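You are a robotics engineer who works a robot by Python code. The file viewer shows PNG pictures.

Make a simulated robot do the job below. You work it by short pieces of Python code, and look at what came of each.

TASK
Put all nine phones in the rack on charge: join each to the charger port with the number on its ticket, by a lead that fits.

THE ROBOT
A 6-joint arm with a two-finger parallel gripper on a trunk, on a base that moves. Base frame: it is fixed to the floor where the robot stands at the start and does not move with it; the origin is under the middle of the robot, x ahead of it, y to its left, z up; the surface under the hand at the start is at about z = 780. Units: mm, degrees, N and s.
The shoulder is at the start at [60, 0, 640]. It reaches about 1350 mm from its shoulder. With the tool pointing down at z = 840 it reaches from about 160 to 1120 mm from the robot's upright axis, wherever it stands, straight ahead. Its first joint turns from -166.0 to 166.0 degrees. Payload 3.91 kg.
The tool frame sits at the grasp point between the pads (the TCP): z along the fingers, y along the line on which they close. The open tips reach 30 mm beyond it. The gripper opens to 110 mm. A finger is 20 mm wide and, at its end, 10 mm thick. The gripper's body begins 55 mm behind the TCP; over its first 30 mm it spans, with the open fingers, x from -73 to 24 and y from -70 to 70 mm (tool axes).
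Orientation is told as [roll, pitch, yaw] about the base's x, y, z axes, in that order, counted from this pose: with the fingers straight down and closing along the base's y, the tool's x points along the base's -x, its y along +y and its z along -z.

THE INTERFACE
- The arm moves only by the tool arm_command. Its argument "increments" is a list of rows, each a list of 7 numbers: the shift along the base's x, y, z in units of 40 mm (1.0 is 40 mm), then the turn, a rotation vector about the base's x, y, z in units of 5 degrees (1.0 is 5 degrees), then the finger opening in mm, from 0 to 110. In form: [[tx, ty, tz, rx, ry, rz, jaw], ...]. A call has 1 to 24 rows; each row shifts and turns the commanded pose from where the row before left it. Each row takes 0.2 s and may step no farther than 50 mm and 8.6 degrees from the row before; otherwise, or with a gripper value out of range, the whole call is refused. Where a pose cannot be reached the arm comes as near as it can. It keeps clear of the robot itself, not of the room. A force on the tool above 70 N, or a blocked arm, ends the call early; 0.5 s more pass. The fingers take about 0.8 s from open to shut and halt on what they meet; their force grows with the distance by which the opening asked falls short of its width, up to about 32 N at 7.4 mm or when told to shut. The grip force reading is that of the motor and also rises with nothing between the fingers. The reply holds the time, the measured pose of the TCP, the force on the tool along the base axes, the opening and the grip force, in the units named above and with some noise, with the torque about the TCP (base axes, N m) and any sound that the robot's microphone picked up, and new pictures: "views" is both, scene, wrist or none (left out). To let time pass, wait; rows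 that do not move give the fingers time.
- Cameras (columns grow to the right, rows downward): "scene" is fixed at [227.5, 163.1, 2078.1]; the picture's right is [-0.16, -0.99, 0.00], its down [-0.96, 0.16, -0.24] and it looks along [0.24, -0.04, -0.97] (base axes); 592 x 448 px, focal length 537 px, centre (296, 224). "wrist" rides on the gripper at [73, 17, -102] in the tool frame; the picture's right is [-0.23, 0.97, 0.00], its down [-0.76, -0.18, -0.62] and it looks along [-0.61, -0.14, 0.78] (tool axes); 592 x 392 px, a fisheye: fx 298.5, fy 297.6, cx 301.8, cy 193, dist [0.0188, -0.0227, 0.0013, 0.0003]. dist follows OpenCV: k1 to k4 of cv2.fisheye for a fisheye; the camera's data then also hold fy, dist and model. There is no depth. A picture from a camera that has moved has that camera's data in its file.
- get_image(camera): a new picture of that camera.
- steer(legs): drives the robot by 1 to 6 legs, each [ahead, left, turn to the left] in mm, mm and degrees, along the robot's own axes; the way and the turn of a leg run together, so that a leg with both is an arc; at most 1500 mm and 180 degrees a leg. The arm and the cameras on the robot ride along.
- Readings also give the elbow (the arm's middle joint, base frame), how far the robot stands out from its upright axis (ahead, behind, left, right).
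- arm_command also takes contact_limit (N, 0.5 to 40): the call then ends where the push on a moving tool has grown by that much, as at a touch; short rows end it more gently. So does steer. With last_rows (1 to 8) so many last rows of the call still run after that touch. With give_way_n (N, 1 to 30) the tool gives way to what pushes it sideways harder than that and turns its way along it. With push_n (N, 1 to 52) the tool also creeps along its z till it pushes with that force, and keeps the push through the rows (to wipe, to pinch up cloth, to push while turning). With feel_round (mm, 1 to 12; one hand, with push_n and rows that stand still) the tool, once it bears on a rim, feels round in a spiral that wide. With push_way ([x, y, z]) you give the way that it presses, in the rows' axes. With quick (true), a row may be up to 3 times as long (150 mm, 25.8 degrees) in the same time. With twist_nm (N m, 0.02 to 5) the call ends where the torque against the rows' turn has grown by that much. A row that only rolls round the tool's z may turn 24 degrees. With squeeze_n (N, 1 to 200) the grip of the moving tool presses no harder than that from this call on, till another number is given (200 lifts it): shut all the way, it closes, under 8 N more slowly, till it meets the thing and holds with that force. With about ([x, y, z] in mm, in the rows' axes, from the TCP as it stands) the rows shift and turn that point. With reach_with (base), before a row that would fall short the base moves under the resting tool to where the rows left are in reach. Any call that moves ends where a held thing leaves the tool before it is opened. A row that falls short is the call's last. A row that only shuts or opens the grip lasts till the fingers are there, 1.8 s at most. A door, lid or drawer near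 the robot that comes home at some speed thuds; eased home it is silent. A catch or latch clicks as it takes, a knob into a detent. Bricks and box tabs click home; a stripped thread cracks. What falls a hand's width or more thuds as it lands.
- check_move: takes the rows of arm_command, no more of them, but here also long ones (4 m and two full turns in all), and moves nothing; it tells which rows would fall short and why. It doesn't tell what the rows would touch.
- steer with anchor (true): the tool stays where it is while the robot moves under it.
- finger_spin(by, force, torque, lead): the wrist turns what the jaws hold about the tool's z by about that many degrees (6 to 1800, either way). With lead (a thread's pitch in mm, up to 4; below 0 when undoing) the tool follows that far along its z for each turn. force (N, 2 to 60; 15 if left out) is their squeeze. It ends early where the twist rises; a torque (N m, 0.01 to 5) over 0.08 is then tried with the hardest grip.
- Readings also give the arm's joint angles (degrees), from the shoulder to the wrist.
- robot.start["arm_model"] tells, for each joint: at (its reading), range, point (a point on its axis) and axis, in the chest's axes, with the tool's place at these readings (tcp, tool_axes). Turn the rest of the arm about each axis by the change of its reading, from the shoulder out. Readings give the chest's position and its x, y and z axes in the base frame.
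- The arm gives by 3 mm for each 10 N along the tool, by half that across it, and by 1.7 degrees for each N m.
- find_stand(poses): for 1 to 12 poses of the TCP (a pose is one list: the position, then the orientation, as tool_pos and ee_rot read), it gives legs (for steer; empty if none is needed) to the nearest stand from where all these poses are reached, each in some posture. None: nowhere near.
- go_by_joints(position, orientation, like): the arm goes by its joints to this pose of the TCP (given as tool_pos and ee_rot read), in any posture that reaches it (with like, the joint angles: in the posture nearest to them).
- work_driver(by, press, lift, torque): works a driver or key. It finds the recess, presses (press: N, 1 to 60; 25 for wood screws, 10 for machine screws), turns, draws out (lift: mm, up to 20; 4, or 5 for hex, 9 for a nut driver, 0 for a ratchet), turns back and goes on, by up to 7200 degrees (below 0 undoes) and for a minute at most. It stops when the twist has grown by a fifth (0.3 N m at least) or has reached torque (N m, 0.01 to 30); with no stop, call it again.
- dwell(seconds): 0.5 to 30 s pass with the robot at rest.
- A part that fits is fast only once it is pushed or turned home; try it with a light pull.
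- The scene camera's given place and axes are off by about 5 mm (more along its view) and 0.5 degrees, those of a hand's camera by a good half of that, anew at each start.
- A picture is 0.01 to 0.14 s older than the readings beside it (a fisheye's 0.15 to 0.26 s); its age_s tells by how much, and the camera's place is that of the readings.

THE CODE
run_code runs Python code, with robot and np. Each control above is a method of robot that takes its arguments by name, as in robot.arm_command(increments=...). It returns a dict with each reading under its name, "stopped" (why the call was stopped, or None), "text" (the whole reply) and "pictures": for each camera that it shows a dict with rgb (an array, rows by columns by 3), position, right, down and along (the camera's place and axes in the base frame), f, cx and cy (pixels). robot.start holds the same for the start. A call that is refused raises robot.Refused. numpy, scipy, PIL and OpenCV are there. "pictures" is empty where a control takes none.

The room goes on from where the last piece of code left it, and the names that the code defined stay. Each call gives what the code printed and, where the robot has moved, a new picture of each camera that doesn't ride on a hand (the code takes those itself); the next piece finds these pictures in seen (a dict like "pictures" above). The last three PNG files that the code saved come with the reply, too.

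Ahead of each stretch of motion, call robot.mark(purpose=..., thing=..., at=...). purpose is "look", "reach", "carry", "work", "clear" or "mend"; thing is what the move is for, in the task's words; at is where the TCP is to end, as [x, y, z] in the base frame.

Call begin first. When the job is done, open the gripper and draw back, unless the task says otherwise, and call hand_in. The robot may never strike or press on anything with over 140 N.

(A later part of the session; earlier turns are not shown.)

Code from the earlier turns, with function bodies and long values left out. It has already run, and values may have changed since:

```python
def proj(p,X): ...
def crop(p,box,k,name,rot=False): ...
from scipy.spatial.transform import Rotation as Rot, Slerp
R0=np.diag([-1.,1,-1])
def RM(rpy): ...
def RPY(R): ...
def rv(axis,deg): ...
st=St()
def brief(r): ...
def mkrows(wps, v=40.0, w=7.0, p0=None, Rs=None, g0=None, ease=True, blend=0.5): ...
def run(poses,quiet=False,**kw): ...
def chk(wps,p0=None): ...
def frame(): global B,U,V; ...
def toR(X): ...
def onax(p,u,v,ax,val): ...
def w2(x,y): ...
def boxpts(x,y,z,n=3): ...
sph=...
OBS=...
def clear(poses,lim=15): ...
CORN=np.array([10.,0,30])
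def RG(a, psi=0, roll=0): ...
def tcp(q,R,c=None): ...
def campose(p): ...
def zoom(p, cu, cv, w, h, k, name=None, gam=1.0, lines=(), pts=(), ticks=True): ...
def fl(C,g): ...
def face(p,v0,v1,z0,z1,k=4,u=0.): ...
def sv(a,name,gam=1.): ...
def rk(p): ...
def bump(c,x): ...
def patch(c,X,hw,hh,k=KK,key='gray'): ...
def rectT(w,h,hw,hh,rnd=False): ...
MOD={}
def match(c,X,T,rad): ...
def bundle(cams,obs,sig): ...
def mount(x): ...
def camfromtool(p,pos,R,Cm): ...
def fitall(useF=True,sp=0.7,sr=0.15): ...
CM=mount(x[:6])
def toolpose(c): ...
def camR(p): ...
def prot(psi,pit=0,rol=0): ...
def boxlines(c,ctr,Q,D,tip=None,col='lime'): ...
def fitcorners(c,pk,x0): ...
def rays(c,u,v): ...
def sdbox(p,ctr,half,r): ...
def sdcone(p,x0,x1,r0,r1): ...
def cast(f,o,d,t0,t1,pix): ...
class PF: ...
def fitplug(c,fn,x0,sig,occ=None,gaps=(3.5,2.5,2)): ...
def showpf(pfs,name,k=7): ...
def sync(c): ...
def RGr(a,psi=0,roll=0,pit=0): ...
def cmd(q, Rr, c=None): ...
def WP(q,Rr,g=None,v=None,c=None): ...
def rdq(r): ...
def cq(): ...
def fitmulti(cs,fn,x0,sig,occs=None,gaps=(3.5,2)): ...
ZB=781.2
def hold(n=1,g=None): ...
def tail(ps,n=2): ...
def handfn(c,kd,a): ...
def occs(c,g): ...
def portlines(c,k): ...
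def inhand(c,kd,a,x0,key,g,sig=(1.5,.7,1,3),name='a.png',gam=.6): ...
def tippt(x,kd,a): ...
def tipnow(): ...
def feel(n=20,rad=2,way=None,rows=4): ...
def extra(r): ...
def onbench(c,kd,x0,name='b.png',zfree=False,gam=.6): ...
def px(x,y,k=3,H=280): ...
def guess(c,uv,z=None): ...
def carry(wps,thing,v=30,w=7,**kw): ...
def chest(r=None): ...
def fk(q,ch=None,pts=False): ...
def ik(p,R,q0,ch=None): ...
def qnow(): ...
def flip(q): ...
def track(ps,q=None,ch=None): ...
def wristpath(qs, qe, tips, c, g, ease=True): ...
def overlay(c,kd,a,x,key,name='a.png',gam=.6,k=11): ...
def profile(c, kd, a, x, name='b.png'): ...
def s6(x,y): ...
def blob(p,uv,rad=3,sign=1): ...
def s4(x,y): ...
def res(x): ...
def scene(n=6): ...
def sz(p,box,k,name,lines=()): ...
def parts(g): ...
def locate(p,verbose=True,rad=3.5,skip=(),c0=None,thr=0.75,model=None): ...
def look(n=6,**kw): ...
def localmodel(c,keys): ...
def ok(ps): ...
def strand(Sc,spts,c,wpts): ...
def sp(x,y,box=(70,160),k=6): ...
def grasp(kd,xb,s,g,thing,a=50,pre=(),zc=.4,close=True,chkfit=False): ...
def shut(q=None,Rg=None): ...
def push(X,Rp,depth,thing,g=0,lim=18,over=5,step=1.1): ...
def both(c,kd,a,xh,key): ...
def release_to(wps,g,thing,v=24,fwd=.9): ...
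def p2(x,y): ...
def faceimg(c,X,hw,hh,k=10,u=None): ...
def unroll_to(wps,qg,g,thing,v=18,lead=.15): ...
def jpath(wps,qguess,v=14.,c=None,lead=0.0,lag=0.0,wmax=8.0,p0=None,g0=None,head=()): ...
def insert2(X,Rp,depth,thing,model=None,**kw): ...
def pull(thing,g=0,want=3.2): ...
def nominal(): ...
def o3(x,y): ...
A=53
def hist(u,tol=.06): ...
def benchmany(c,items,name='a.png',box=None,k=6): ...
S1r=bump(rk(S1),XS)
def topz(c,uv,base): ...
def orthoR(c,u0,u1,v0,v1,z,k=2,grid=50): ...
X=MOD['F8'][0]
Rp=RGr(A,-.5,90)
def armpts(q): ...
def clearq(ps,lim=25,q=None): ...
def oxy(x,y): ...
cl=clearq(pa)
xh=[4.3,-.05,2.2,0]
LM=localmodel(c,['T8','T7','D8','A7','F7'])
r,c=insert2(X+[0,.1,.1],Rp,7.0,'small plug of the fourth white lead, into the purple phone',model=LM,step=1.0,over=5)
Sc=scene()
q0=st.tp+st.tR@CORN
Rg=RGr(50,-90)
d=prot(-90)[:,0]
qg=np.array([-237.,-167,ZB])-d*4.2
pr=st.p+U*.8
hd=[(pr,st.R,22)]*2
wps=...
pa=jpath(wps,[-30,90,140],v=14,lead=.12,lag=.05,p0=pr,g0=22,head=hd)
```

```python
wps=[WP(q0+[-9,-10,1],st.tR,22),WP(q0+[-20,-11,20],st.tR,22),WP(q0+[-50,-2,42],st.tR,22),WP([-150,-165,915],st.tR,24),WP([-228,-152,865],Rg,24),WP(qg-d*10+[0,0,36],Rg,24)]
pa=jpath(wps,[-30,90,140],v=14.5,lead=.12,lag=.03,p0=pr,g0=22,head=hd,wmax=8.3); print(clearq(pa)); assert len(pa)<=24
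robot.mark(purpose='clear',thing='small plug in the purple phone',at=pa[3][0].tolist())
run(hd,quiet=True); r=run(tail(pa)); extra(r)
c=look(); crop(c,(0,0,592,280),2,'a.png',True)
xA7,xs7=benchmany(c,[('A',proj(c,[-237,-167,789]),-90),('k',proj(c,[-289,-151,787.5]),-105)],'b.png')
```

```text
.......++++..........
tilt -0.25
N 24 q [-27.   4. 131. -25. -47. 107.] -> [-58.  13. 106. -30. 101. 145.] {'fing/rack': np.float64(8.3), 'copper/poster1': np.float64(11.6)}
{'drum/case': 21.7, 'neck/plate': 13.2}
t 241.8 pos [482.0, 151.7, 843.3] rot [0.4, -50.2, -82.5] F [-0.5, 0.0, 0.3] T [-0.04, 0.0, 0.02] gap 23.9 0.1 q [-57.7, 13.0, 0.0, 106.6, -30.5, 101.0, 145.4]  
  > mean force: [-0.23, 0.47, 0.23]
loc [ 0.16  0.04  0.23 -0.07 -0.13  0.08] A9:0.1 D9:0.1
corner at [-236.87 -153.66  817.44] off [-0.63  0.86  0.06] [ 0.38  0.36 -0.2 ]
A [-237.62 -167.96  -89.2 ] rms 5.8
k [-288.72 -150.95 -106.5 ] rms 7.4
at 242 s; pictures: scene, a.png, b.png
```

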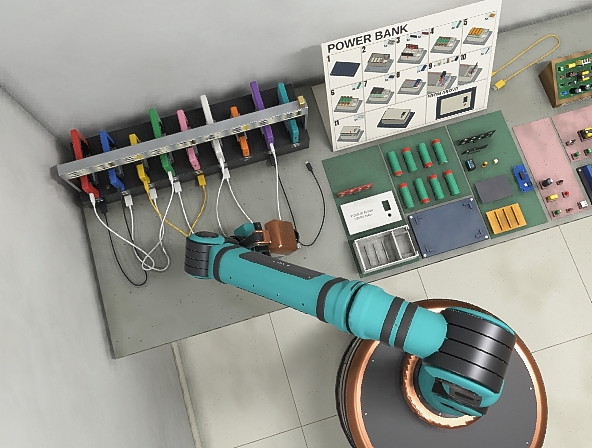

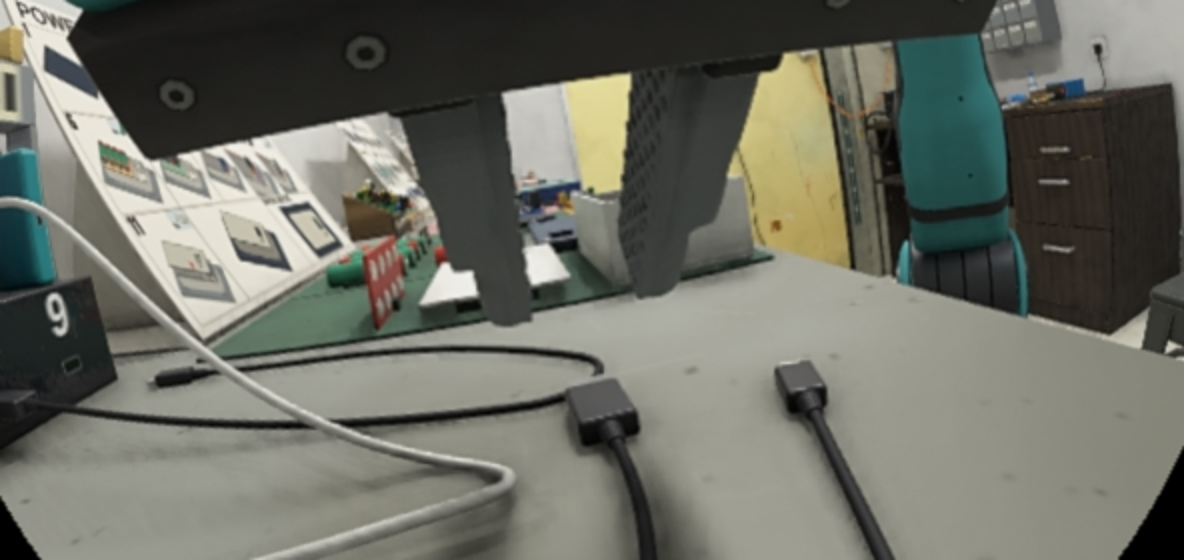

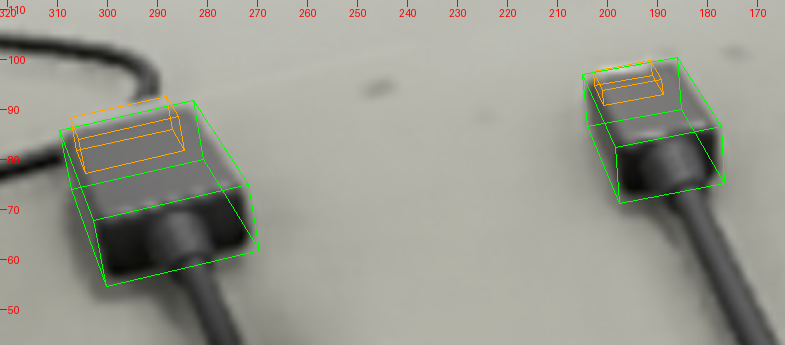

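```python
r=grasp('A',[-237.5,-167.5,-89.3],17.3,24,'USB plug of the crosswise black lead')
xh=[4.2,0,3.0,0]; TIP=tippt(xh,'A',50); Rp=RGr(50); X=MOD['A7'][0]; st.dR=np.eye(3); st.dp=B@np.array([-.8,0,-.3])
wps=[WP([-230,-160,812],RGr(50,-82),0,14),WP([-165,-138,822],RGr(50,-42),0,24),WP(X+[-55,0,10],RGr(50,-6),0,24,TIP),WP(X+[-26,0,0],Rp,0,15,TIP),WP(X+[-14,0,0],Rp,0,9,TIP)]
r=carry(wps,'USB plug of the crosswise black lead, to charger port 7')
c=look(); both(c,'A',50,xh,'A7'); crop(c,(0,0,592,280),2,'c.png',True)
```

```text
{}
loc [-0.07 -0.11  0.41 -0.14 -0.19 -0.07] A9:0.0 D9:0.1
corner at [-237.24 -163.09  783.86] off [-0.94  0.65  0.61] [ 0.61  0.32 -0.09]
t 244.0 pos [483.0, 139.9, 808.8] rot [-0.2, -49.6, -81.5] F [0.4, -0.1, 1.0] T [0.01, -0.03, 0.01] gap 14.8 31.8 q [-57.1, 13.6, 0.0, 109.6, -30.3, 97.0, 146.3]  
{'fing/bench': np.float64(7.4)}
t 248.5 pos [661.5, 187.6, 823.4] rot [0.4, -50.3, 7.2] F [0.5, 0.0, 0.3] T [0.03, 0.0, 0.02] gap 14.8 31.8 q [-46.8, 6.5, 0.0, 117.4, -68.1, 31.4, 92.5]  
  > mean force: [0.0, 0.07, -0.24]
loc [ 0.07 -0.24  0.12  0.01 -0.07  0.04] A9:0.1 D5:0.0 D6:0.0 D8:0.1 D9:0.0
corner at [ -39.23 -124.47  796.86] off [-0.37  0.71  0.12] [-0.34  0.44  0.01]
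in hand [4.2 0.  3.  0. ] tip-port [-14.46  -0.73  -0.23] axis [ 1.    -0.     0.008] wide [0.    1.    0.006]
at 248 s; pictures: scene, a.png, c.png
```

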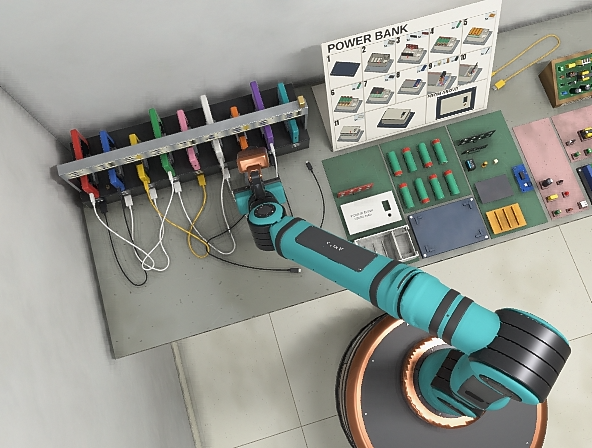

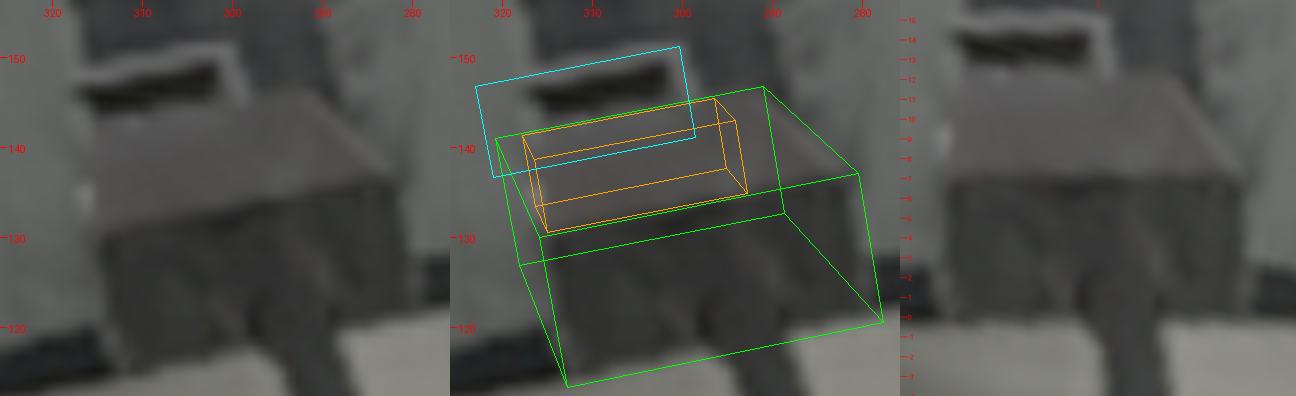

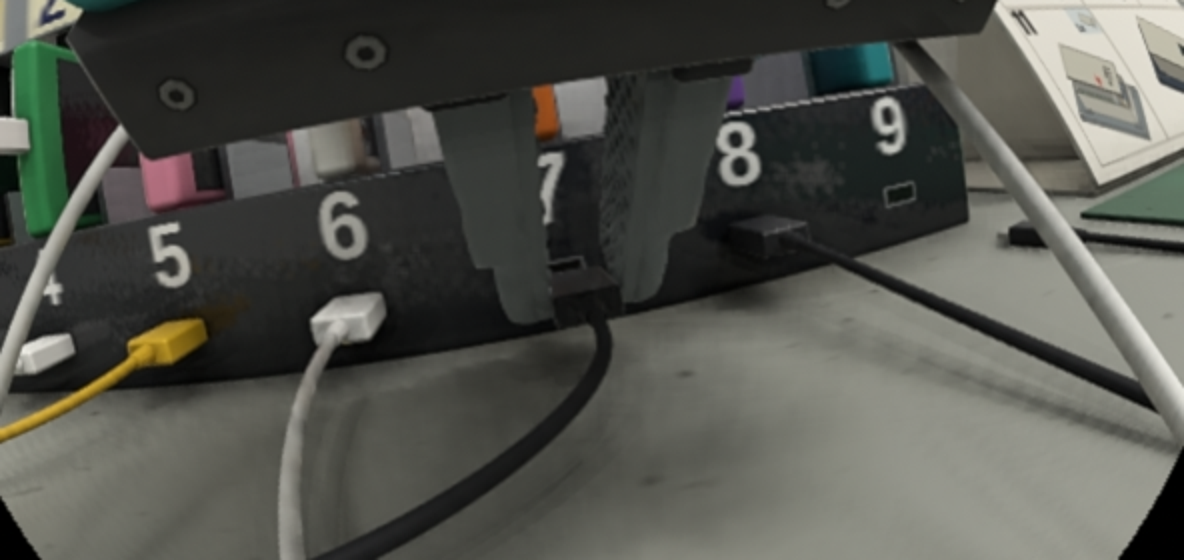

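```python
xh=[4.2,0,3.4,0]; TIP=tippt(xh,'A',50)
r=push(X,Rp,7.0,'USB plug of the crosswise black lead, into charger port 7',step=1.2)
c=look(verbose=False); print(tipnow()-X)
held='snap' in r['text'] and pull('USB plug in charger port 7')
Sc=scene(); orthoR(Sc,-390,-130,-330,100,786,2.5).save('b.png')
```

```text
17 {'fing/rack': np.float64(5.2)}
t 252.1 pos [683.9, 192.9, 821.7] rot [-0.5, -49.4, 7.8] F [-12.3, -3.8, -1.7] T [-0.12, 0.38, -0.12] gap 14.8 31.7 q [-45.5, 8.4, 0.0, 114.9, -65.4, 31.2, 88.7]  
  > heard: snap
corner at [ -17.88 -123.36  796.9 ] off [5.32 0.32 0.1 ] [-0.11  0.15  0.16]
[ 6.93405624  0.337996   -0.10368997]
corner at [ -16.96 -123.4   796.68] off [-1.39  0.36  0.32] [-0.17  0.81  0.1 ]
pull [ 2.3 -0.7 -1.5] moved 0.93 of 5.8 []
at 253 s; pictures: scene, b.png
```

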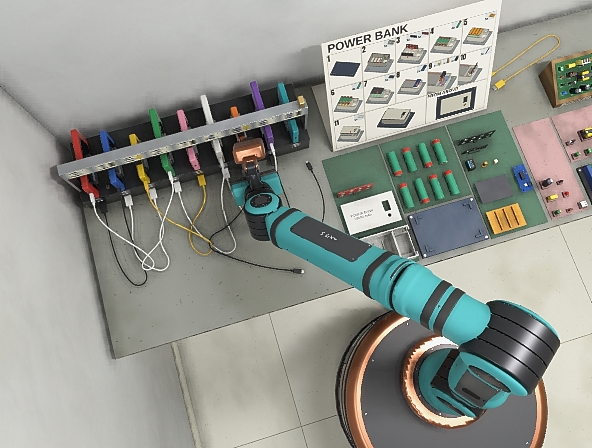

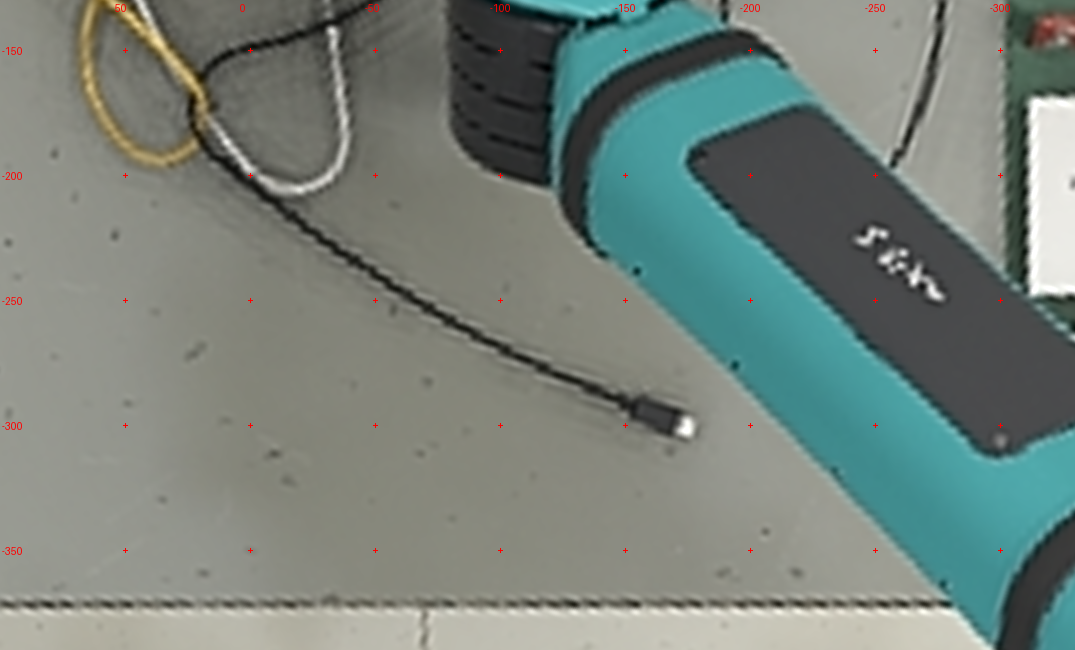

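```python
MOD.pop('A7'); q0=st.tp+st.tR@CORN; st.dR=rv(V,.4); st.dp=B@np.array([-.6,.5,.3])
Rg=RGr(53,-110); d=prot(-110)[:,0]; qg=np.array([-296.,-162,ZB])-d*4.5
wps=[WP(q0+[-18,0,18],RGr(50),25,14),WP([-100,-126,835],RGr(50,-18),22),WP([-215,-135,840],RGr(52,-75),19),WP(qg-d*10+[0,0,32],Rg,17,24)]
ps=mkrows(wps,v=26,p0=st.p); print(track(ps)[-1].round(),len(ps)); chk([WP(qg+[0,0,1],Rg)])
release_to(wps,26,'USB plug in charger port 7',v=26)
c=look(); crop(c,(0,0,592,280),2,'a.png',True)
xs7,=benchmany(c,[('k',proj(c,[-296,-162,787.5]),-110)],'b.png')
```

```text
[-57.  14. 106. -17. 110. 161.] 19
would fall short: row 1 (row 1: the arm would meet the robot's body; short by 16.0 mm and 7.0 degrees; no clear posture reaches the last pose from here; it does with the base 0.0 mm ahead and 100.0 to the left; it does with the tool turned by [12.0, 4.0, -9.0] degrees about the base axes; with reach_with the robot looks for a place from which the rows are in reach)
{'fing/rack': np.float64(4.5)}
Traceback (most recent call last):
  File "code94", line 6, in <module>
    release_to(wps,26,'USB plug in charger port 7',v=26)
    ~~~~~~~~~~^^^^^^^^^^^^^^^^^^^^^^^^^^^^^^^^^^^^^^^^^^
  File "code48", line 3, in release_to
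    pr=st.p+U*fwd; ps=[(pr,st.R,g)]*2+mkrows(wps,p0=pr,g0=g,v=v); print(clear(ps,10)); ok(ps)
                                                                                       ~~^^^^
  File "code39", line 18, in ok
    if 'every row' not in t: raise RuntimeError(t)
                             ^^^^^^^^^^^^^^^^^^^^^
RuntimeError: would fall short: row 20, 21 (row 20: the arm would meet the robot's body; short by 14.0 mm and 7.0 degrees; no clear posture reaches the last pose from here; it does with the base 0.0 mm ahead and 200.0 to the left; it does with the tool turned by [15.0, -3.0, 0.0] degrees about the base axes; with reach_with the robot looks for a place from which the rows are in reach)
at 253 s; pictures: scene
```

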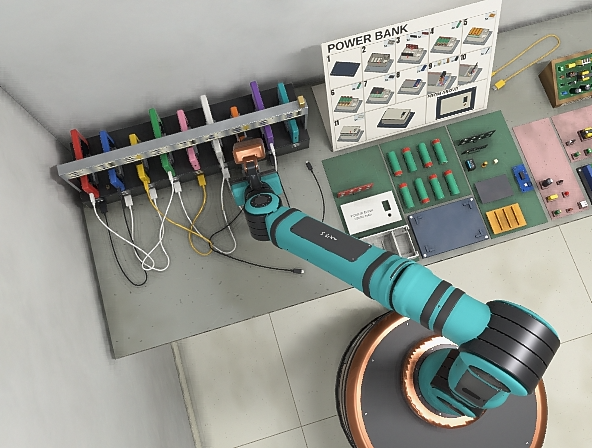

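```python
cp,cR=chest()
for sh in(0,120,160,200,250):
    ch=(cp+V*sh,cR); out=[]
    for qq,RR in((qg,Rg),(qg-d*10+[0,0,30],RGr(50,-110))):
        out.append(ik(*cmd(qq,RR),[-57,14,106,-17,105,161],ch).round()[3:])
    out.append(ik(*cmd([-70,-255,782],RGr(53,14)),[-30,0,125,-70,20,90],ch).round()[3:])
    print(sh,*out)
```

```text
0 [-17. 106. 162.] [-17. 107. 161.] [-92.   8.  98.]
120 [-23. 102. 157.] [-22. 103. 155.] [-77.  -3.  75.]
160 [-25. 100. 155.] [-24. 102. 153.] [-87.  -7.  82.]
200 [-27.  99. 152.] [-26. 100. 151.] [-91. -11.  82.]
250 [-31.  97. 149.] [-29.  98. 147.] [-94. -16.  81.]
at 253 s; pictures: none, as the robot has not moved
```

```python
release_to([WP(q0+[-18,0,18],RGr(50),25,14),WP([-100,-126,835],RGr(50,-18),22),WP([-170,-130,842],RGr(51,-55),19)],26,'USB plug in charger port 7',v=26)
def shift(dv,purpose,thing,anchor=True,du=0):
    robot.mark(purpose=purpose,thing=thing,at=(st.p+(0 if anchor else V*dv+U*du)).tolist())
    h=np.radians(st.r['robot x, y, heading'][2]); w_=V*dv+U*du; a=w_[0]*np.cos(h)+w_[1]*np.sin(h); l=-w_[0]*np.sin(h)+w_[1]*np.cos(h)
    r=robot.steer(legs=[[float(a),float(l),0]],anchor=anchor); st.r=r; brief(r); extra(r); print(r['robot x, y, heading'],toR([*r['robot x, y, heading'][:2],0]).round())
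    st.p=np.array(r['tool_pos'],float); st.R=RM(r['ee_rot']); return r
shift(230,'reach','small plug of the crosswise black lead (base shifts left under the resting hand)')
c=look()
wps=[WP([-255,-140,832],RGr(52,-92),18),WP(qg-d*10+[0,0,30],RGr(52,-110),17,20)]
ps=mkrows(wps,v=26); ok(tail(ps)); chk([WP(qg+[0,0,1],Rg)])
robot.mark(purpose='reach',thing='small plug of the crosswise black lead',at=cmd(qg,Rg)[0].tolist())
r=run(tail(ps)); c=look(); crop(c,(0,0,592,280),2,'a.png',True)
xs7,=benchmany(c,[('k',proj(c,[-296,-162,787.5]),-110)],'b.png')
```

```text
{'fing/rack': np.float64(4.5)}
t 256.7 pos [537.6, 180.0, 868.7] rot [-0.2, -50.9, -47.0] F [0.0, -0.2, -0.4] T [0.02, 0.0, 0.0] gap 19.3 0.1 q [-59.5, 9.8, 0.0, 108.2, -48.5, 84.3, 121.9]  
  > mean force: [-0.22, 0.01, 0.32]
t 261.9 pos [537.6, 178.3, 867.1] rot [-0.3, -51.1, -46.9] F [-0.6, 0.8, 0.0] T [0.0, -0.01, 0.02] gap 19.3 0.1 q [-42.7, -4.7, 0.0, 125.0, -55.1, 71.5, 114.4]  
[8.2, -38.2, 0.1] [-734. -262.    0.]
loc [ 0.02  0.76  0.18 -0.04 -0.08  0.12] F7:0.0 A9:0.1 D7:0.2 D8:0.1 D9:0.1
corner at [-168.68 -130.62  841.48] off [-1.87 -1.42 -1.  ] [ 0.    0.12 -0.1 ]
every row is in reach
t 264.2 pos [434.4, 149.7, 836.8] rot [-0.1, -52.0, -102.4] F [-0.2, -1.4, 0.2] T [-0.02, -0.04, 0.01] gap 17.9 0.1 q [-40.7, 0.4, 0.0, 123.6, -28.7, 100.2, 149.7]  
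loc [0. 0. 0. 0. 0. 0.] 
corner at [-291.56 -149.49  811.68] off [-1.35 -0.31 -1.48] [ 0.08 -0.02  0.11]
k [-298.11 -162.48 -113.93] rms 6.7
at 264 s; pictures: scene, a.png, b.png
```

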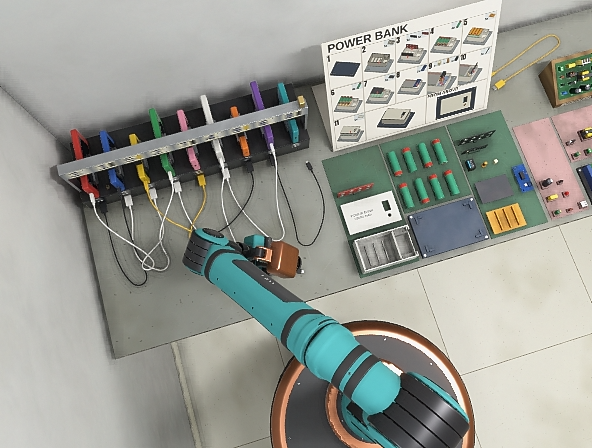

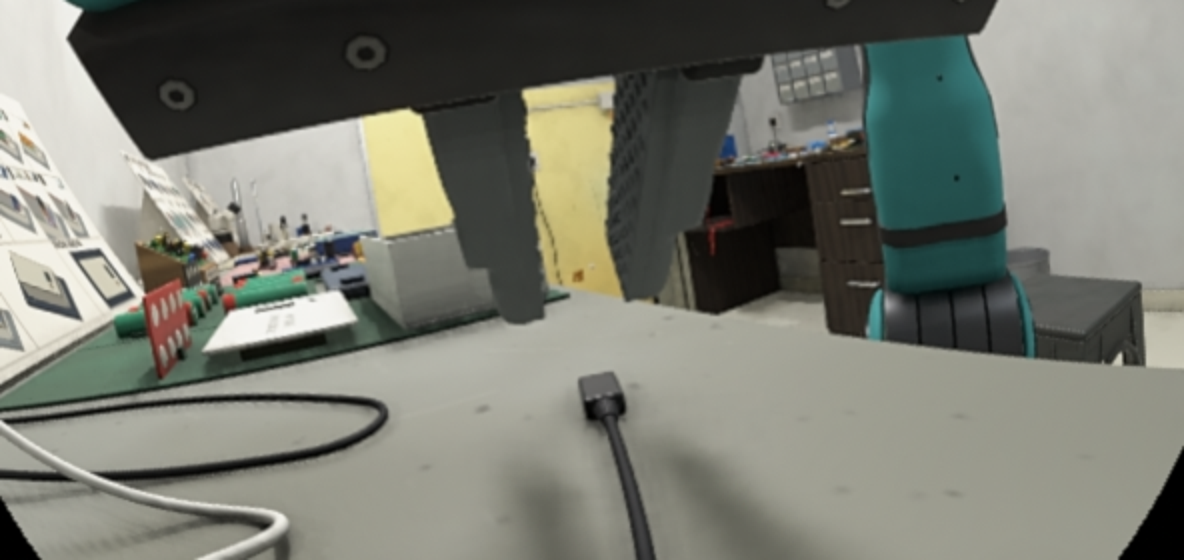

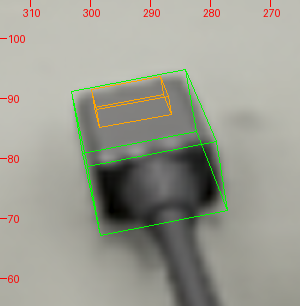

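```python
chk([WP([-296,-158,ZB+8],RGr(53,-113.5)),WP([-296,-158,ZB],RGr(53,-113.5))])
r=grasp('k',[-297.8,-162,-113.5],15.3,17,'small plug of the crosswise black lead',a=53,zc=-.1)
xh=[5.0,0,2.6,0]; TIP=tippt(xh,'k',A); X=MOD['F5'][0]; Rp=RGr(A,-1,90); st.dR=np.eye(3); st.dp=B@np.array([-1.,0,-1.2])
pa=jpath([WP([-292,-155,822],Rg,0),WP([-235,-120,880],Rg,0),WP([-130,-40,895],Rg,0),WP([-62,2,884],Rg,0),WP(X+[-17,2,0],Rp,0,None,TIP)],[-25,-47,107],v=17,lead=.04,lag=.03,wmax=8.4); print(clearq(pa))
print([(RPY(B.T@R@RM([0,-53,0]).T@R0).round()).tolist() for p,R,g in pa[::3]])
```

```text
every row is in reach
{}
loc [0. 0. 0. 0. 0. 0.] 
corner at [-295.5  -156.76  783.18] off [-1.54 -0.69 -0.76] [-0.11 -0.16 -0.12]
t 266.4 pos [432.9, 140.6, 806.8] rot [0.5, -52.8, -106.5] F [-0.1, 0.2, 0.6] T [0.01, 0.0, 0.01] gap 9.7 31.4 q [-39.4, 2.2, 0.0, 125.5, -27.3, 98.4, 153.3]  
........+++++........
tilt 0.0
N 25 q [-39.   3. 125. -27.  98. 153.] -> [-24.   1. 135. -27. -49. 109.] {'fing/bench': np.float64(6.4)}
{}
[[1.0, 1.0, -114.0], [10.0, 21.0, -103.0], [27.0, 36.0, -83.0], [49.0, 40.0, -57.0], [67.0, 34.0, -34.0], [78.0, 24.0, -19.0], [84.0, 14.0, -9.0], [88.0, 5.0, -3.0], [90.0, 0.0, -1.0]]
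at 266 s; pictures: scene
```

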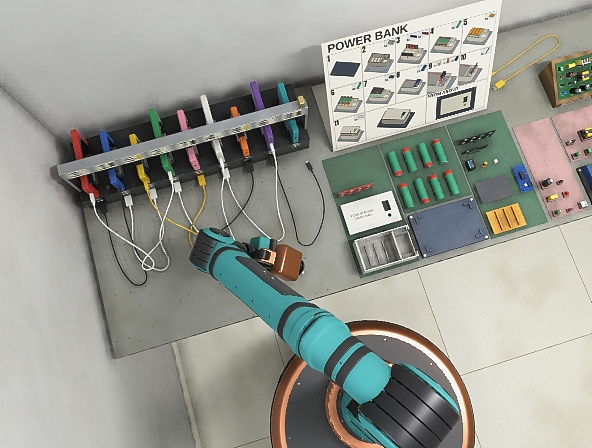

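```python
wps=[WP([-292,-153,815],RGr(53,-106),0,16),WP([-240,-115,858],RGr(53,-62),0),WP([-165,-55,880],RGr(53,-12),0)]
robot.mark(purpose='carry',thing='small plug of the crosswise black lead, to the pink phone',at=cmd(X+[-17,2,0],Rp,TIP)[0].tolist())
ps=mkrows(wps,v=28,w=8); ok(ps); print(clear(ps)); r=run(ps)
pa=jpath([WP([-95,-8,888],Rg,0),WP([-58,4,880],Rg,0),WP(X+[-17,2,0],Rp,0,None,TIP)],[-25,-47,107],v=14,lead=.0,lag=.03,wmax=8.3)
r=run(tail(pa)); extra(r)
c=look(); both(c,'k',A,xh,'F5'); crop(c,(0,0,592,280),2,'c.png',True)
```

```text
{'fing/bench': np.float64(6.9)}
t 270.0 pos [526.6, 244.2, 906.0] rot [0.0, -53.0, -4.6] F [0.1, 0.9, -0.6] T [0.0, 0.01, 0.0] gap 9.7 32.1 q [-45.1, -13.6, 0.0, 129.4, -62.6, 43.3, 89.8]  
.........+++++.......
tilt 0.25
N 14 q [-45. -13. 129. -63.  43.  90.] -> [-24.   1. 135. -27. -49. 108.] {}
t 273.4 pos [645.8, 290.5, 871.5] rot [89.9, 0.1, -46.2] F [0.4, -0.6, 0.0] T [-0.01, 0.01, -0.01] gap 9.7 32.1 q [-23.6, 0.7, 0.0, 134.8, -27.3, -49.0, 108.7]  
  > mean force: [-0.3, 0.2, 0.13]
loc [ 0.25  0.27  1.06  0.05 -0.46  0.07] D4:0.0 D5:0.1
corner at [-38.75   4.11 872.74] off [-0.51  0.9  -1.8 ] [ 0.01  0.33 -0.09]
in hand [5.  0.  2.6 0. ] tip-port [-17.49   1.14   0.72] axis [ 1.    -0.016  0.006] wide [-0.006  0.     1.   ]
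at 273 s; pictures: scene, a.png, c.png
```

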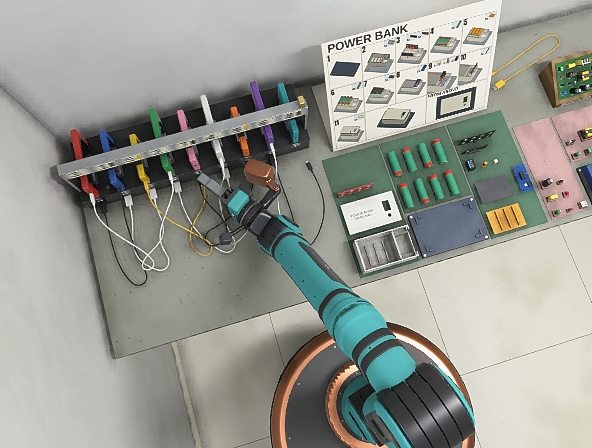

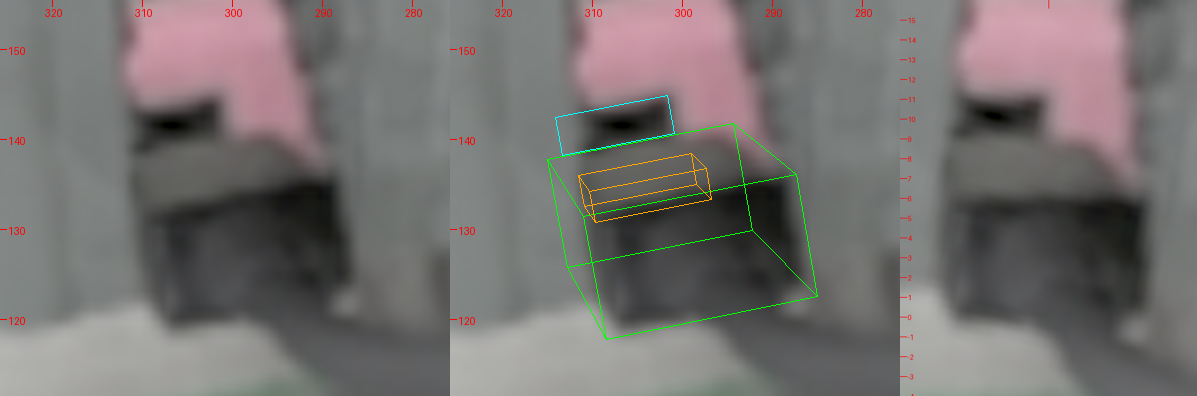

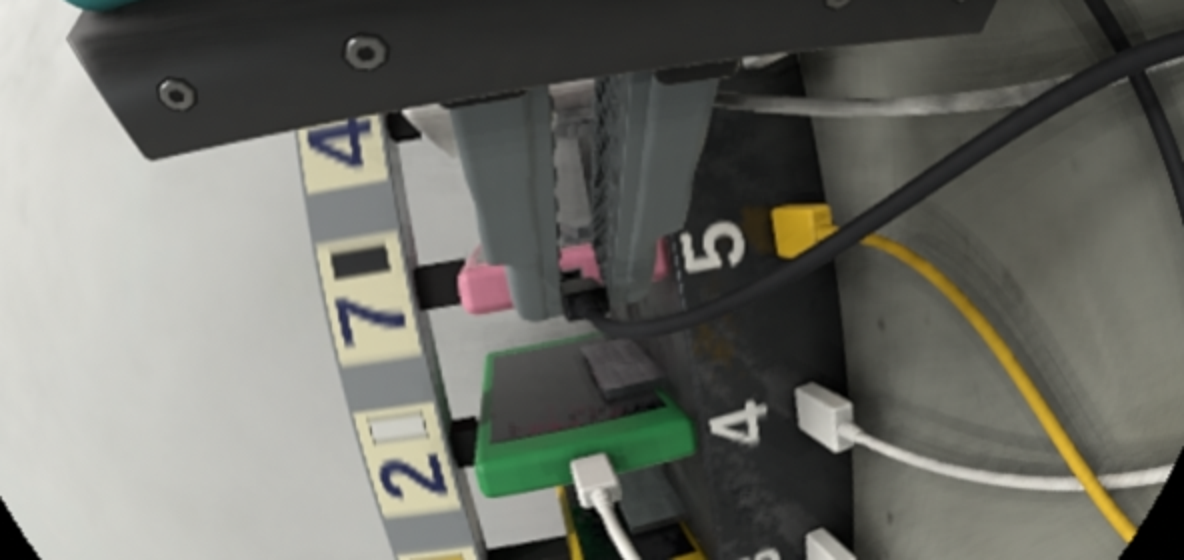

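```python
xh=[4.8,0,2.75,0]; TIP=tippt(xh,'k',A); Rp=RGr(A,-.7,90)
LM=localmodel(c,['T5','T4','D5','D4']); st.LM=LM
r,c=insert2(X+[0,.1,0],Rp,6.0,'small plug of the crosswise black lead, into the pink phone',model=LM,step=1.0,over=5.5)
overlay(c,'k',A,xh,'F5',k=8)
held='snap' in r['text'] and pull('small plug in the pink phone')
Sc=scene(); orthoR(Sc,-330,60,-340,160,786,2).save('b.png')
```

```text
loc [-0.84  0.69  0.28 -0.11 -0.47  0.18] T5:0.1 T4:0.0 D5:0.1 D4:0.1
corner at [-25.67   3.5  871.96] off [-0.41  0.55 -1.62] [ 0.04  0.23 -0.01]
tip-port [-4.61  0.32 -0.22]
16 {'fing/rack': np.float64(3.6)}
t 278.6 pos [671.8, 291.1, 870.8] rot [89.9, 0.0, -46.1] F [-0.7, -2.1, 1.0] T [0.06, -0.06, -0.08] gap 9.7 31.2 q [-22.5, 2.9, 0.0, 132.5, -28.9, -49.1, 109.8] STOP stopped in row 16: the force on the tool changed by as much as was asked; the commanded pose now lies on the row's line, as far along as the tool got
  > heard: snap
corner at [-14.02   1.59 871.96] off [ 0.09 -0.01 -1.22] [-0.04  0.32  0.11]
tip-port [ 7.04 -1.62 -0.09]
in hand [4.8  0.   2.75 0.  ] tip-port [ 7.04 -1.52 -0.09] axis [ 1.    -0.016  0.004] wide [-0.004  0.     1.   ]
corner at [-14.12   1.7  872.03] off [-1.08 -0.12 -1.28] [-0.02  0.23  0.42]
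pull [ 2.8 -2.8  1.4] moved -0.1 of 1.3 []
at 280 s; pictures: scene, a.png, b.png
```

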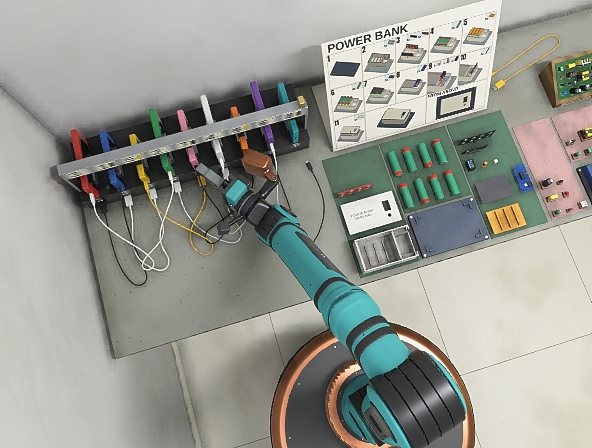

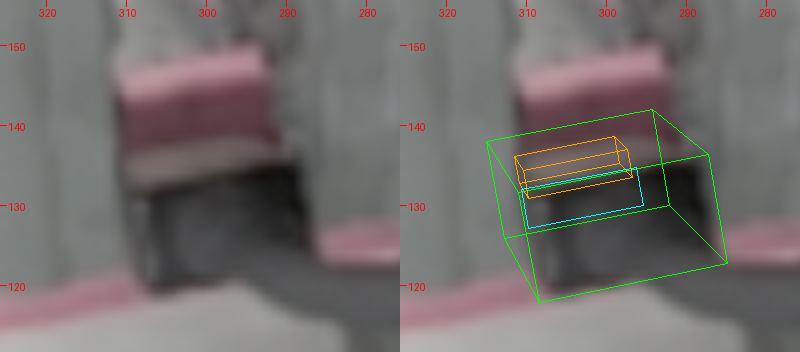

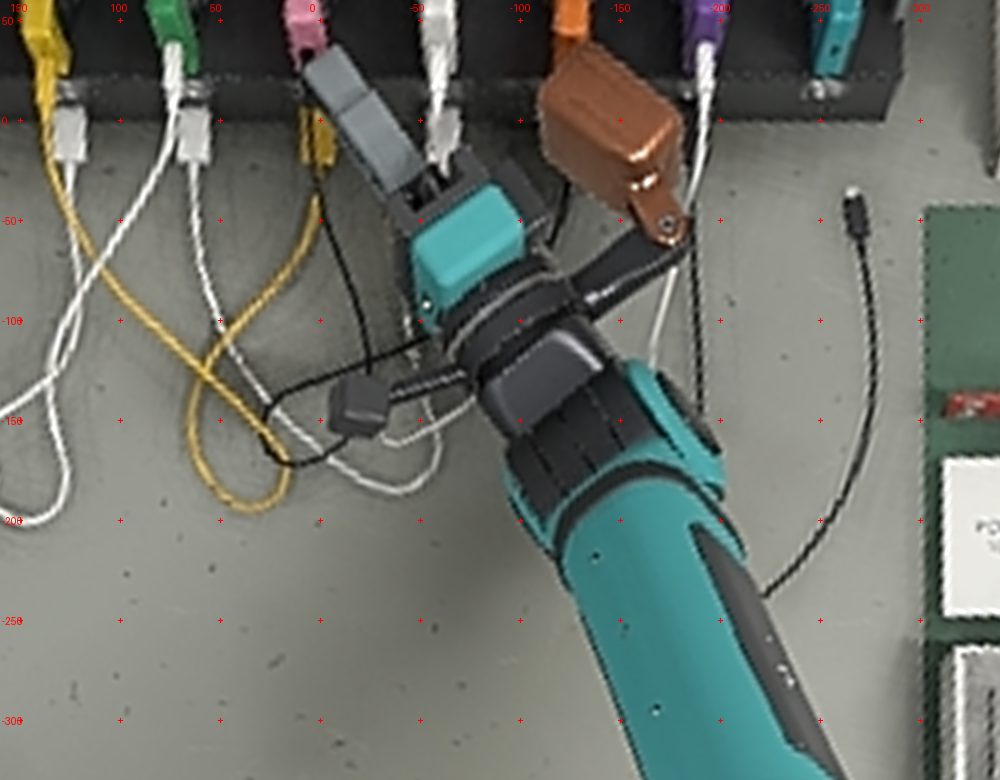

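```python
xs8,=benchmany(hist(-39.12),[('k',p2(945,320),8)],None); xs8b,=benchmany(hist(-236.87),[('k',p2(178,371),8)],None)
cp,cR=chest(); ch=(cp-V*260,cR)
def parts(g):
    cop=np.array([[x_,y,z] for x_,z in((-72,-51),(-85,-47),(-99,-46),(-106,-55),(-111,-75),(-116,-97),(-86,-108),(-92,-145)) for y in(-32,-10,10,32)])
    return dict(fing=np.vstack([boxpts((-10,10),(-g/2-10,g/2+10),(12,30)),boxpts((-10,10),(-g/2-17,g/2+17),(-55,12))]),body=np.vstack([boxpts((-24,24),(-60,60),(-77,-55),5),boxpts((-24,24),(-58,58),(-105,-77),7)]),
      copper=cop,cam=np.array([CM['position']+a*CM['along']+b*CM['right']+c*CM['down'] for a in(-26,0) for b in(-13,13) for c in(-14,14)]),wrist=sph*56+[0,0,-205])
for a,s in((53,15.3),(51.5,16.3),(50,17)):
    Rg=RGr(a,xs8[2]); q=np.array([xs8[0],xs8[1],ZB+.4])+prot(xs8[2])[:,0]*(10-s)
    tp=tippt([s-10,0,2.7,0],'k',a)
    print(a,clear([(*cmd(q,Rg),17)],20),clear([(*cmd(MOD['F9'][0]+[6,0,0],RGr(a,1,-90),tp),10)],20))
qs=ik(*cmd(q,Rg),[-30,0,125,-70,20,90],ch); print(qs.round())
print(ik(*cmd(MOD['F9'][0]+[-10,0,0],RGr(53,1,-90),tp),[-40,10,115,-110,70,20],ch).round())
```

```text
k [ -78.5  -257.78   19.16] rms 6.3
k [ -51.41 -269.79   11.88] rms 12.5
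53 {'fing/bench': np.float64(-0.9), 'fing/plate': np.float64(8.1), 'body/plate': np.float64(-2.5), 'cam/bench': np.float64(13.8), 'cam/lid': np.float64(1.1)} {'fing/rack': np.float64(4.9), 'copper/rack': np.float64(14.9)}
51.5 {'fing/bench': np.float64(-0.9), 'fing/plate': np.float64(9.7), 'body/plate': np.float64(-2.4), 'cam/bench': np.float64(17.8), 'cam/lid': np.float64(0.9)} {'fing/rack': np.float64(5.5), 'copper/rack': np.float64(12.4)}
50 {'fing/bench': np.float64(-0.9), 'fing/plate': np.float64(11.3), 'body/plate': np.float64(-0.5), 'cam/lid': np.float64(1.1)} {'fing/rack': np.float64(5.8), 'copper/rack': np.float64(9.6)}
[-34.  -3. 130. -59.   6.  64.]
[-50.  14. 118. -98.  81.  43.]
at 280 s; pictures: none, as the robot has not moved
```

```python
import inspect
Sc=scene(10)
im=orthoR(Sc,-380,200,-1100,320,785,k=1); im.save('a.png')
im=orthoR(Sc,-260,40,-420,-120,785,k=3,grid=25); im.save('b.png')
c=look(); crop(c,(0,0,592,392),2,'c.png',True)
print(qnow().round(1), st.r['text'])
```

```text
loc [-0.19  0.14  0.17  0.01 -0.02  0.09] D4:0.0 D5:0.0
corner at [-13.32   1.95 871.8 ] off [-1.88 -0.36 -1.05] [-0.01  0.06  0.38]
[-22.7   2.8 132.5 -28.3 -48.9 109.4] clock: 279.5
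tool_pos: [671.6, 291.3, 870.8]
ee_rot: [89.9, 0.0, -46.4]
wrist_force: [4.2, -2.6, 1.0]
mean force: [3.11, -2.36, 1.35]
ft_torque: [0.05, -0.03, -0.25]
finger_gap: 9.7
finger_force: 32.4
joint angles: [-22.7, 2.8, 0.0, 132.5, -28.3, -48.9, 109.4]
elbow: [134.1, -9.9, 1231.5]
joints allow a turn about the tool's z of: [60.0, -280.0]
robot x, y, heading: [8.3, -38.3, 0.1]
stands out: [715.0, 305.0, 359.0, 305.0]
chest position: [67.3, -39.5, 639.9]
chest axes: [[1.0, -0.0002, -0.003], [0.0002, 1.0, -0.0006], [0.003, 0.0006, 1.0]]
at 280 s; pictures: a.png, b.png, c.png
```

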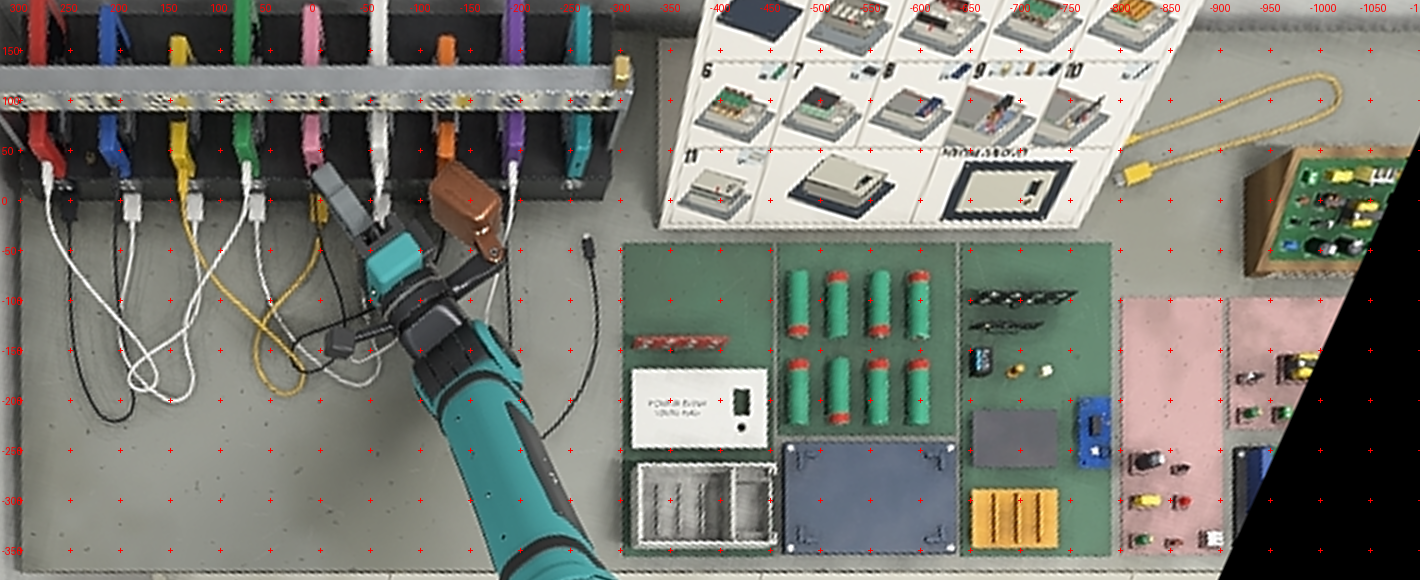

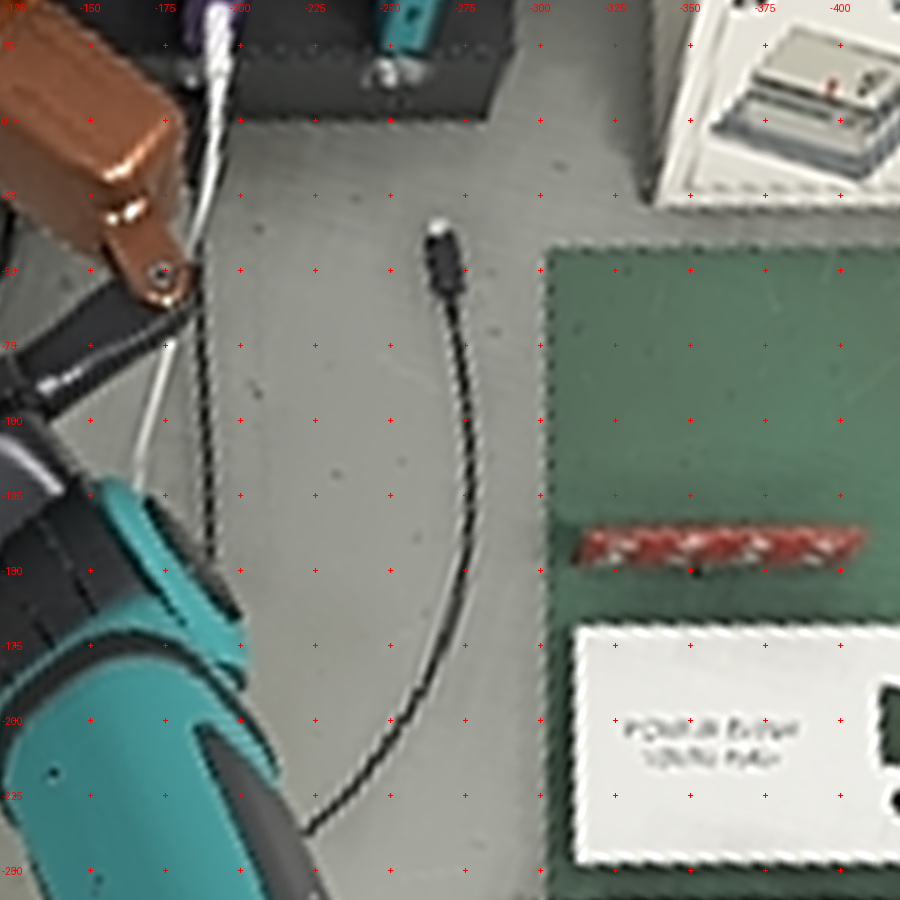

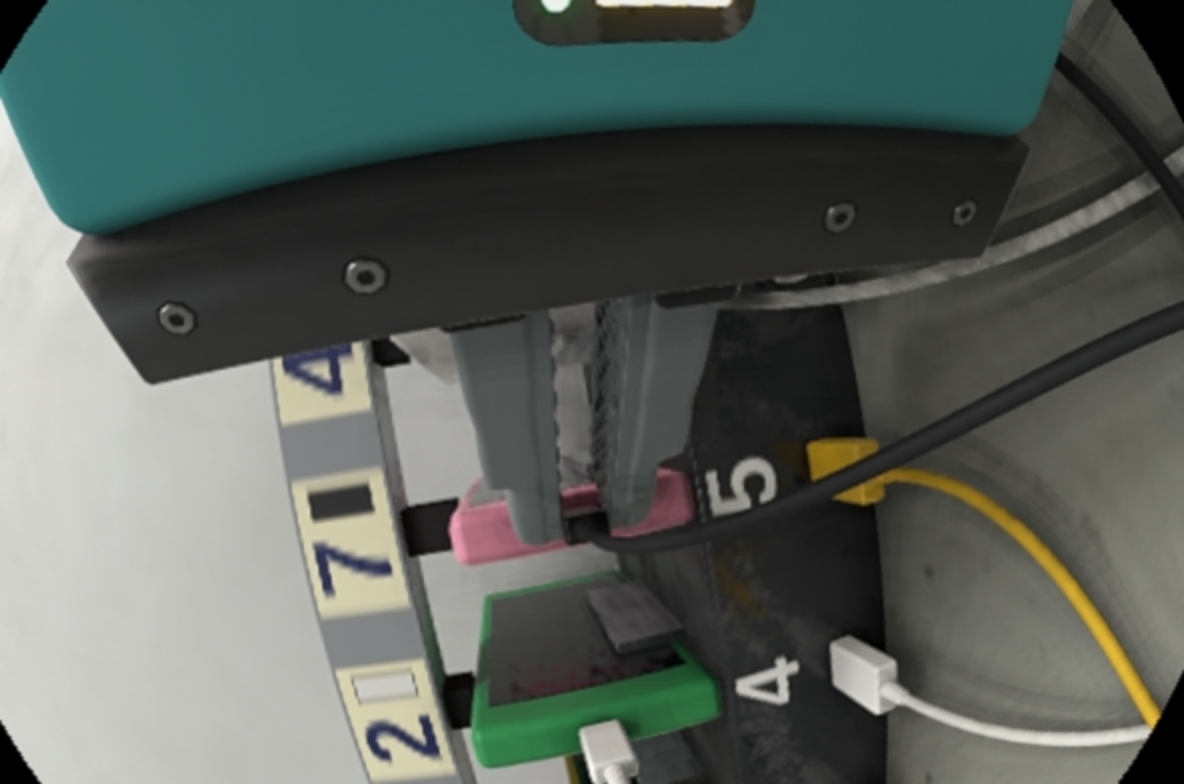

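```python
q0=st.tp+st.tR@CORN; print(q0)
xb=[-48,-268,9.]
for a in(47,50,53,56):
  for s in (15.3,17):
    for psi in (9,5):
        d=prot(psi)[:,0]; Rg=RGr(a,psi); q=np.array([xb[0],xb[1],ZB+.4])+d*(10-s)
        print(a,s,psi,clear([(*cmd(q,Rg),17)],14))
```

```text
[-13.31757853   1.9457771  871.79659492]
47 15.3 9 {'fing/bench': np.float64(-0.6)}
47 15.3 5 {'fing/bench': np.float64(-0.7), 'body/plate': np.float64(14.0)}
47 17 9 {'fing/bench': np.float64(-0.6), 'body/plate': np.float64(13.8)}
47 17 5 {'fing/bench': np.float64(-0.7), 'body/plate': np.float64(13.0)}
50 15.3 9 {'fing/bench': np.float64(-0.6), 'body/plate': np.float64(9.9)}
50 15.3 5 {'fing/bench': np.float64(-0.7), 'body/plate': np.float64(9.2)}
50 17 9 {'fing/bench': np.float64(-0.6), 'body/plate': np.float64(8.7)}
50 17 5 {'fing/bench': np.float64(-0.7), 'body/plate': np.float64(8.5)}
53 15.3 9 {'fing/bench': np.float64(-0.6), 'body/plate': np.float64(5.4), 'cam/bench': np.float64(13.6)}
53 15.3 5 {'fing/bench': np.float64(-0.7), 'body/plate': np.float64(5.3), 'cam/bench': np.float64(13.6)}
53 17 9 {'fing/bench': np.float64(-0.6), 'body/plate': np.float64(3.9), 'cam/bench': np.float64(13.6)}
53 17 5 {'fing/bench': np.float64(-0.7), 'body/plate': np.float64(3.8), 'cam/bench': np.float64(13.6)}
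56 15.3 9 {'fing/bench': np.float64(-0.6), 'body/plate': np.float64(0.8), 'cam/bench': np.float64(4.9)}
56 15.3 5 {'fing/bench': np.float64(-0.7), 'body/plate': np.float64(0.8), 'cam/bench': np.float64(4.9)}
56 17 9 {'fing/bench': np.float64(-0.6), 'body/plate': np.float64(0.8), 'cam/bench': np.float64(4.9)}
56 17 5 {'fing/bench': np.float64(-0.7), 'body/plate': np.float64(0.8), 'cam/bench': np.float64(4.9)}
at 280 s; pictures: none, as the robot has not moved
```

```python
print(MOD['F7'][0],MOD['F9'][0],MOD['A9'][0])
ch0=chest()
def chat(dv,du=0): return (ch0[0]+V*dv+U*du,ch0[1])
a=50; s=15.3
d=prot(9)[:,0]; Rg=RGr(a,9); qg=np.array([-48,-268,ZB+.4])+d*(10-s)
TIPk=tippt([s-10,0,2.75,0],'k',a); 
for dv in(-140,-200,-260,-320,-380):
    ch=chat(dv)
    qa=ik(*cmd(qg,Rg),[-34,-3,130,-59,6,64],ch); qb=ik(*cmd(MOD['F9'][0]+[6,0,0],RGr(a,0,-90),TIPk),[-50,14,118,-98,81,43],ch)
    qc=ik(*cmd(qg+[-15,0,110],RGr(a,9)),qa,ch)
    print(dv,qa.round(),qc.round(),qb.round())
for a in(50,52,53):
    TIPk=tippt([s-10,0,2.75,0],'k',a); print(a,clear([(*cmd(MOD['F9'][0]+[6,0,0],RGr(a,0,-90),TIPk),10)],25))
```

```text
[  -0.30581361 -123.68386991  863.96694427] [  -0.3 -247.5  872.1] [   0.         -247.50709561  800.27747512]
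-140 [-22.  -4. 132. -53.   5.  56.] [-22. -11. 125. -14.  16.  17.] [ -41.   10.  123. -102.   78.   45.]
-200 [-29.  -3. 130. -70.   9.  77.] [-29.  -9. 124. -30.  19.  37.] [-46.  13. 119. -98.  81.  43.]
-260 [-35.  -0. 127. -73.  14.  84.] [-36.  -7. 121. -41.  22.  51.] [-50.  16. 115. -95.  84.  41.]
-320 [-41.   3. 124. -73.  19.  88.] [-42.  -4. 118. -47.  26.  61.] [-53.  20. 110. -93.  86.  39.]
-380 [-46.   6. 121. -72.  23.  90.] [-47.  -0. 115. -51.  29.  67.] [-57.  23. 104. -91.  89.  37.]
50 {'fing/rack': np.float64(4.7), 'copper/rack': np.float64(6.5)}
52 {'fing/rack': np.float64(5.3), 'copper/rack': np.float64(11.1)}
53 {'fing/rack': np.float64(5.5), 'copper/rack': np.float64(13.4)}
at 280 s; pictures: none, as the robot has not moved
```

```python
MOD.pop('F5',None); st.LM=None
A=51
Rr0=st.tR.copy(); q0=st.tp+st.tR@CORN
Rg=RGr(A,9)
wps=[WP(q0+[-26,-18,4],Rr0,22),WP([-58,-22,894],Rr0,22),WP([-66,-10,902],Rg,17)]
pr=st.p+U*.8; hd=[(pr,st.R,22)]*2
pa=jpath(wps,[-41,22,51],v=14,lead=.22,p0=pr,g0=22,head=hd)
for p,R,g in pa: print(toR(p+R@CORN).round(1), np.degrees(Rot.from_matrix(R@st.R.T).magnitude()).round(1))
print(clearq(pa))
```

```text
.........++++++......
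tilt 0.25
N 14 q [-22.   3. 132. -29. -49. 110.] -> [-36.  -7. 121. -41.  22.  51.] {'fing/rack': np.float64(4.8), 'copper/rack': np.float64(13.7)}
[-16.7   0.1 871.1] 0.1
[-21.5  -3.2 871.8] 0.2
[-26.3  -6.4 872.5] 0.4
[-31.1  -9.7 873.3] 5.2
[-35.8 -13.  874.2] 12.2
[-40.3 -15.7 876.1] 20.4
[-44.5 -17.9 879. ] 29.3
[-48.5 -19.4 882.9] 38.8
[-52.5 -20.8 886.9] 48.5
[-56.4 -21.4 890.8] 58.0
[-60.  -20.1 894.2] 67.5
[-63.3 -17.1 897.2] 76.5
[-66.4 -12.6 899.8] 84.3
[-67.9 -10.4 901. ] 90.6
{}
at 280 s; pictures: scene
```

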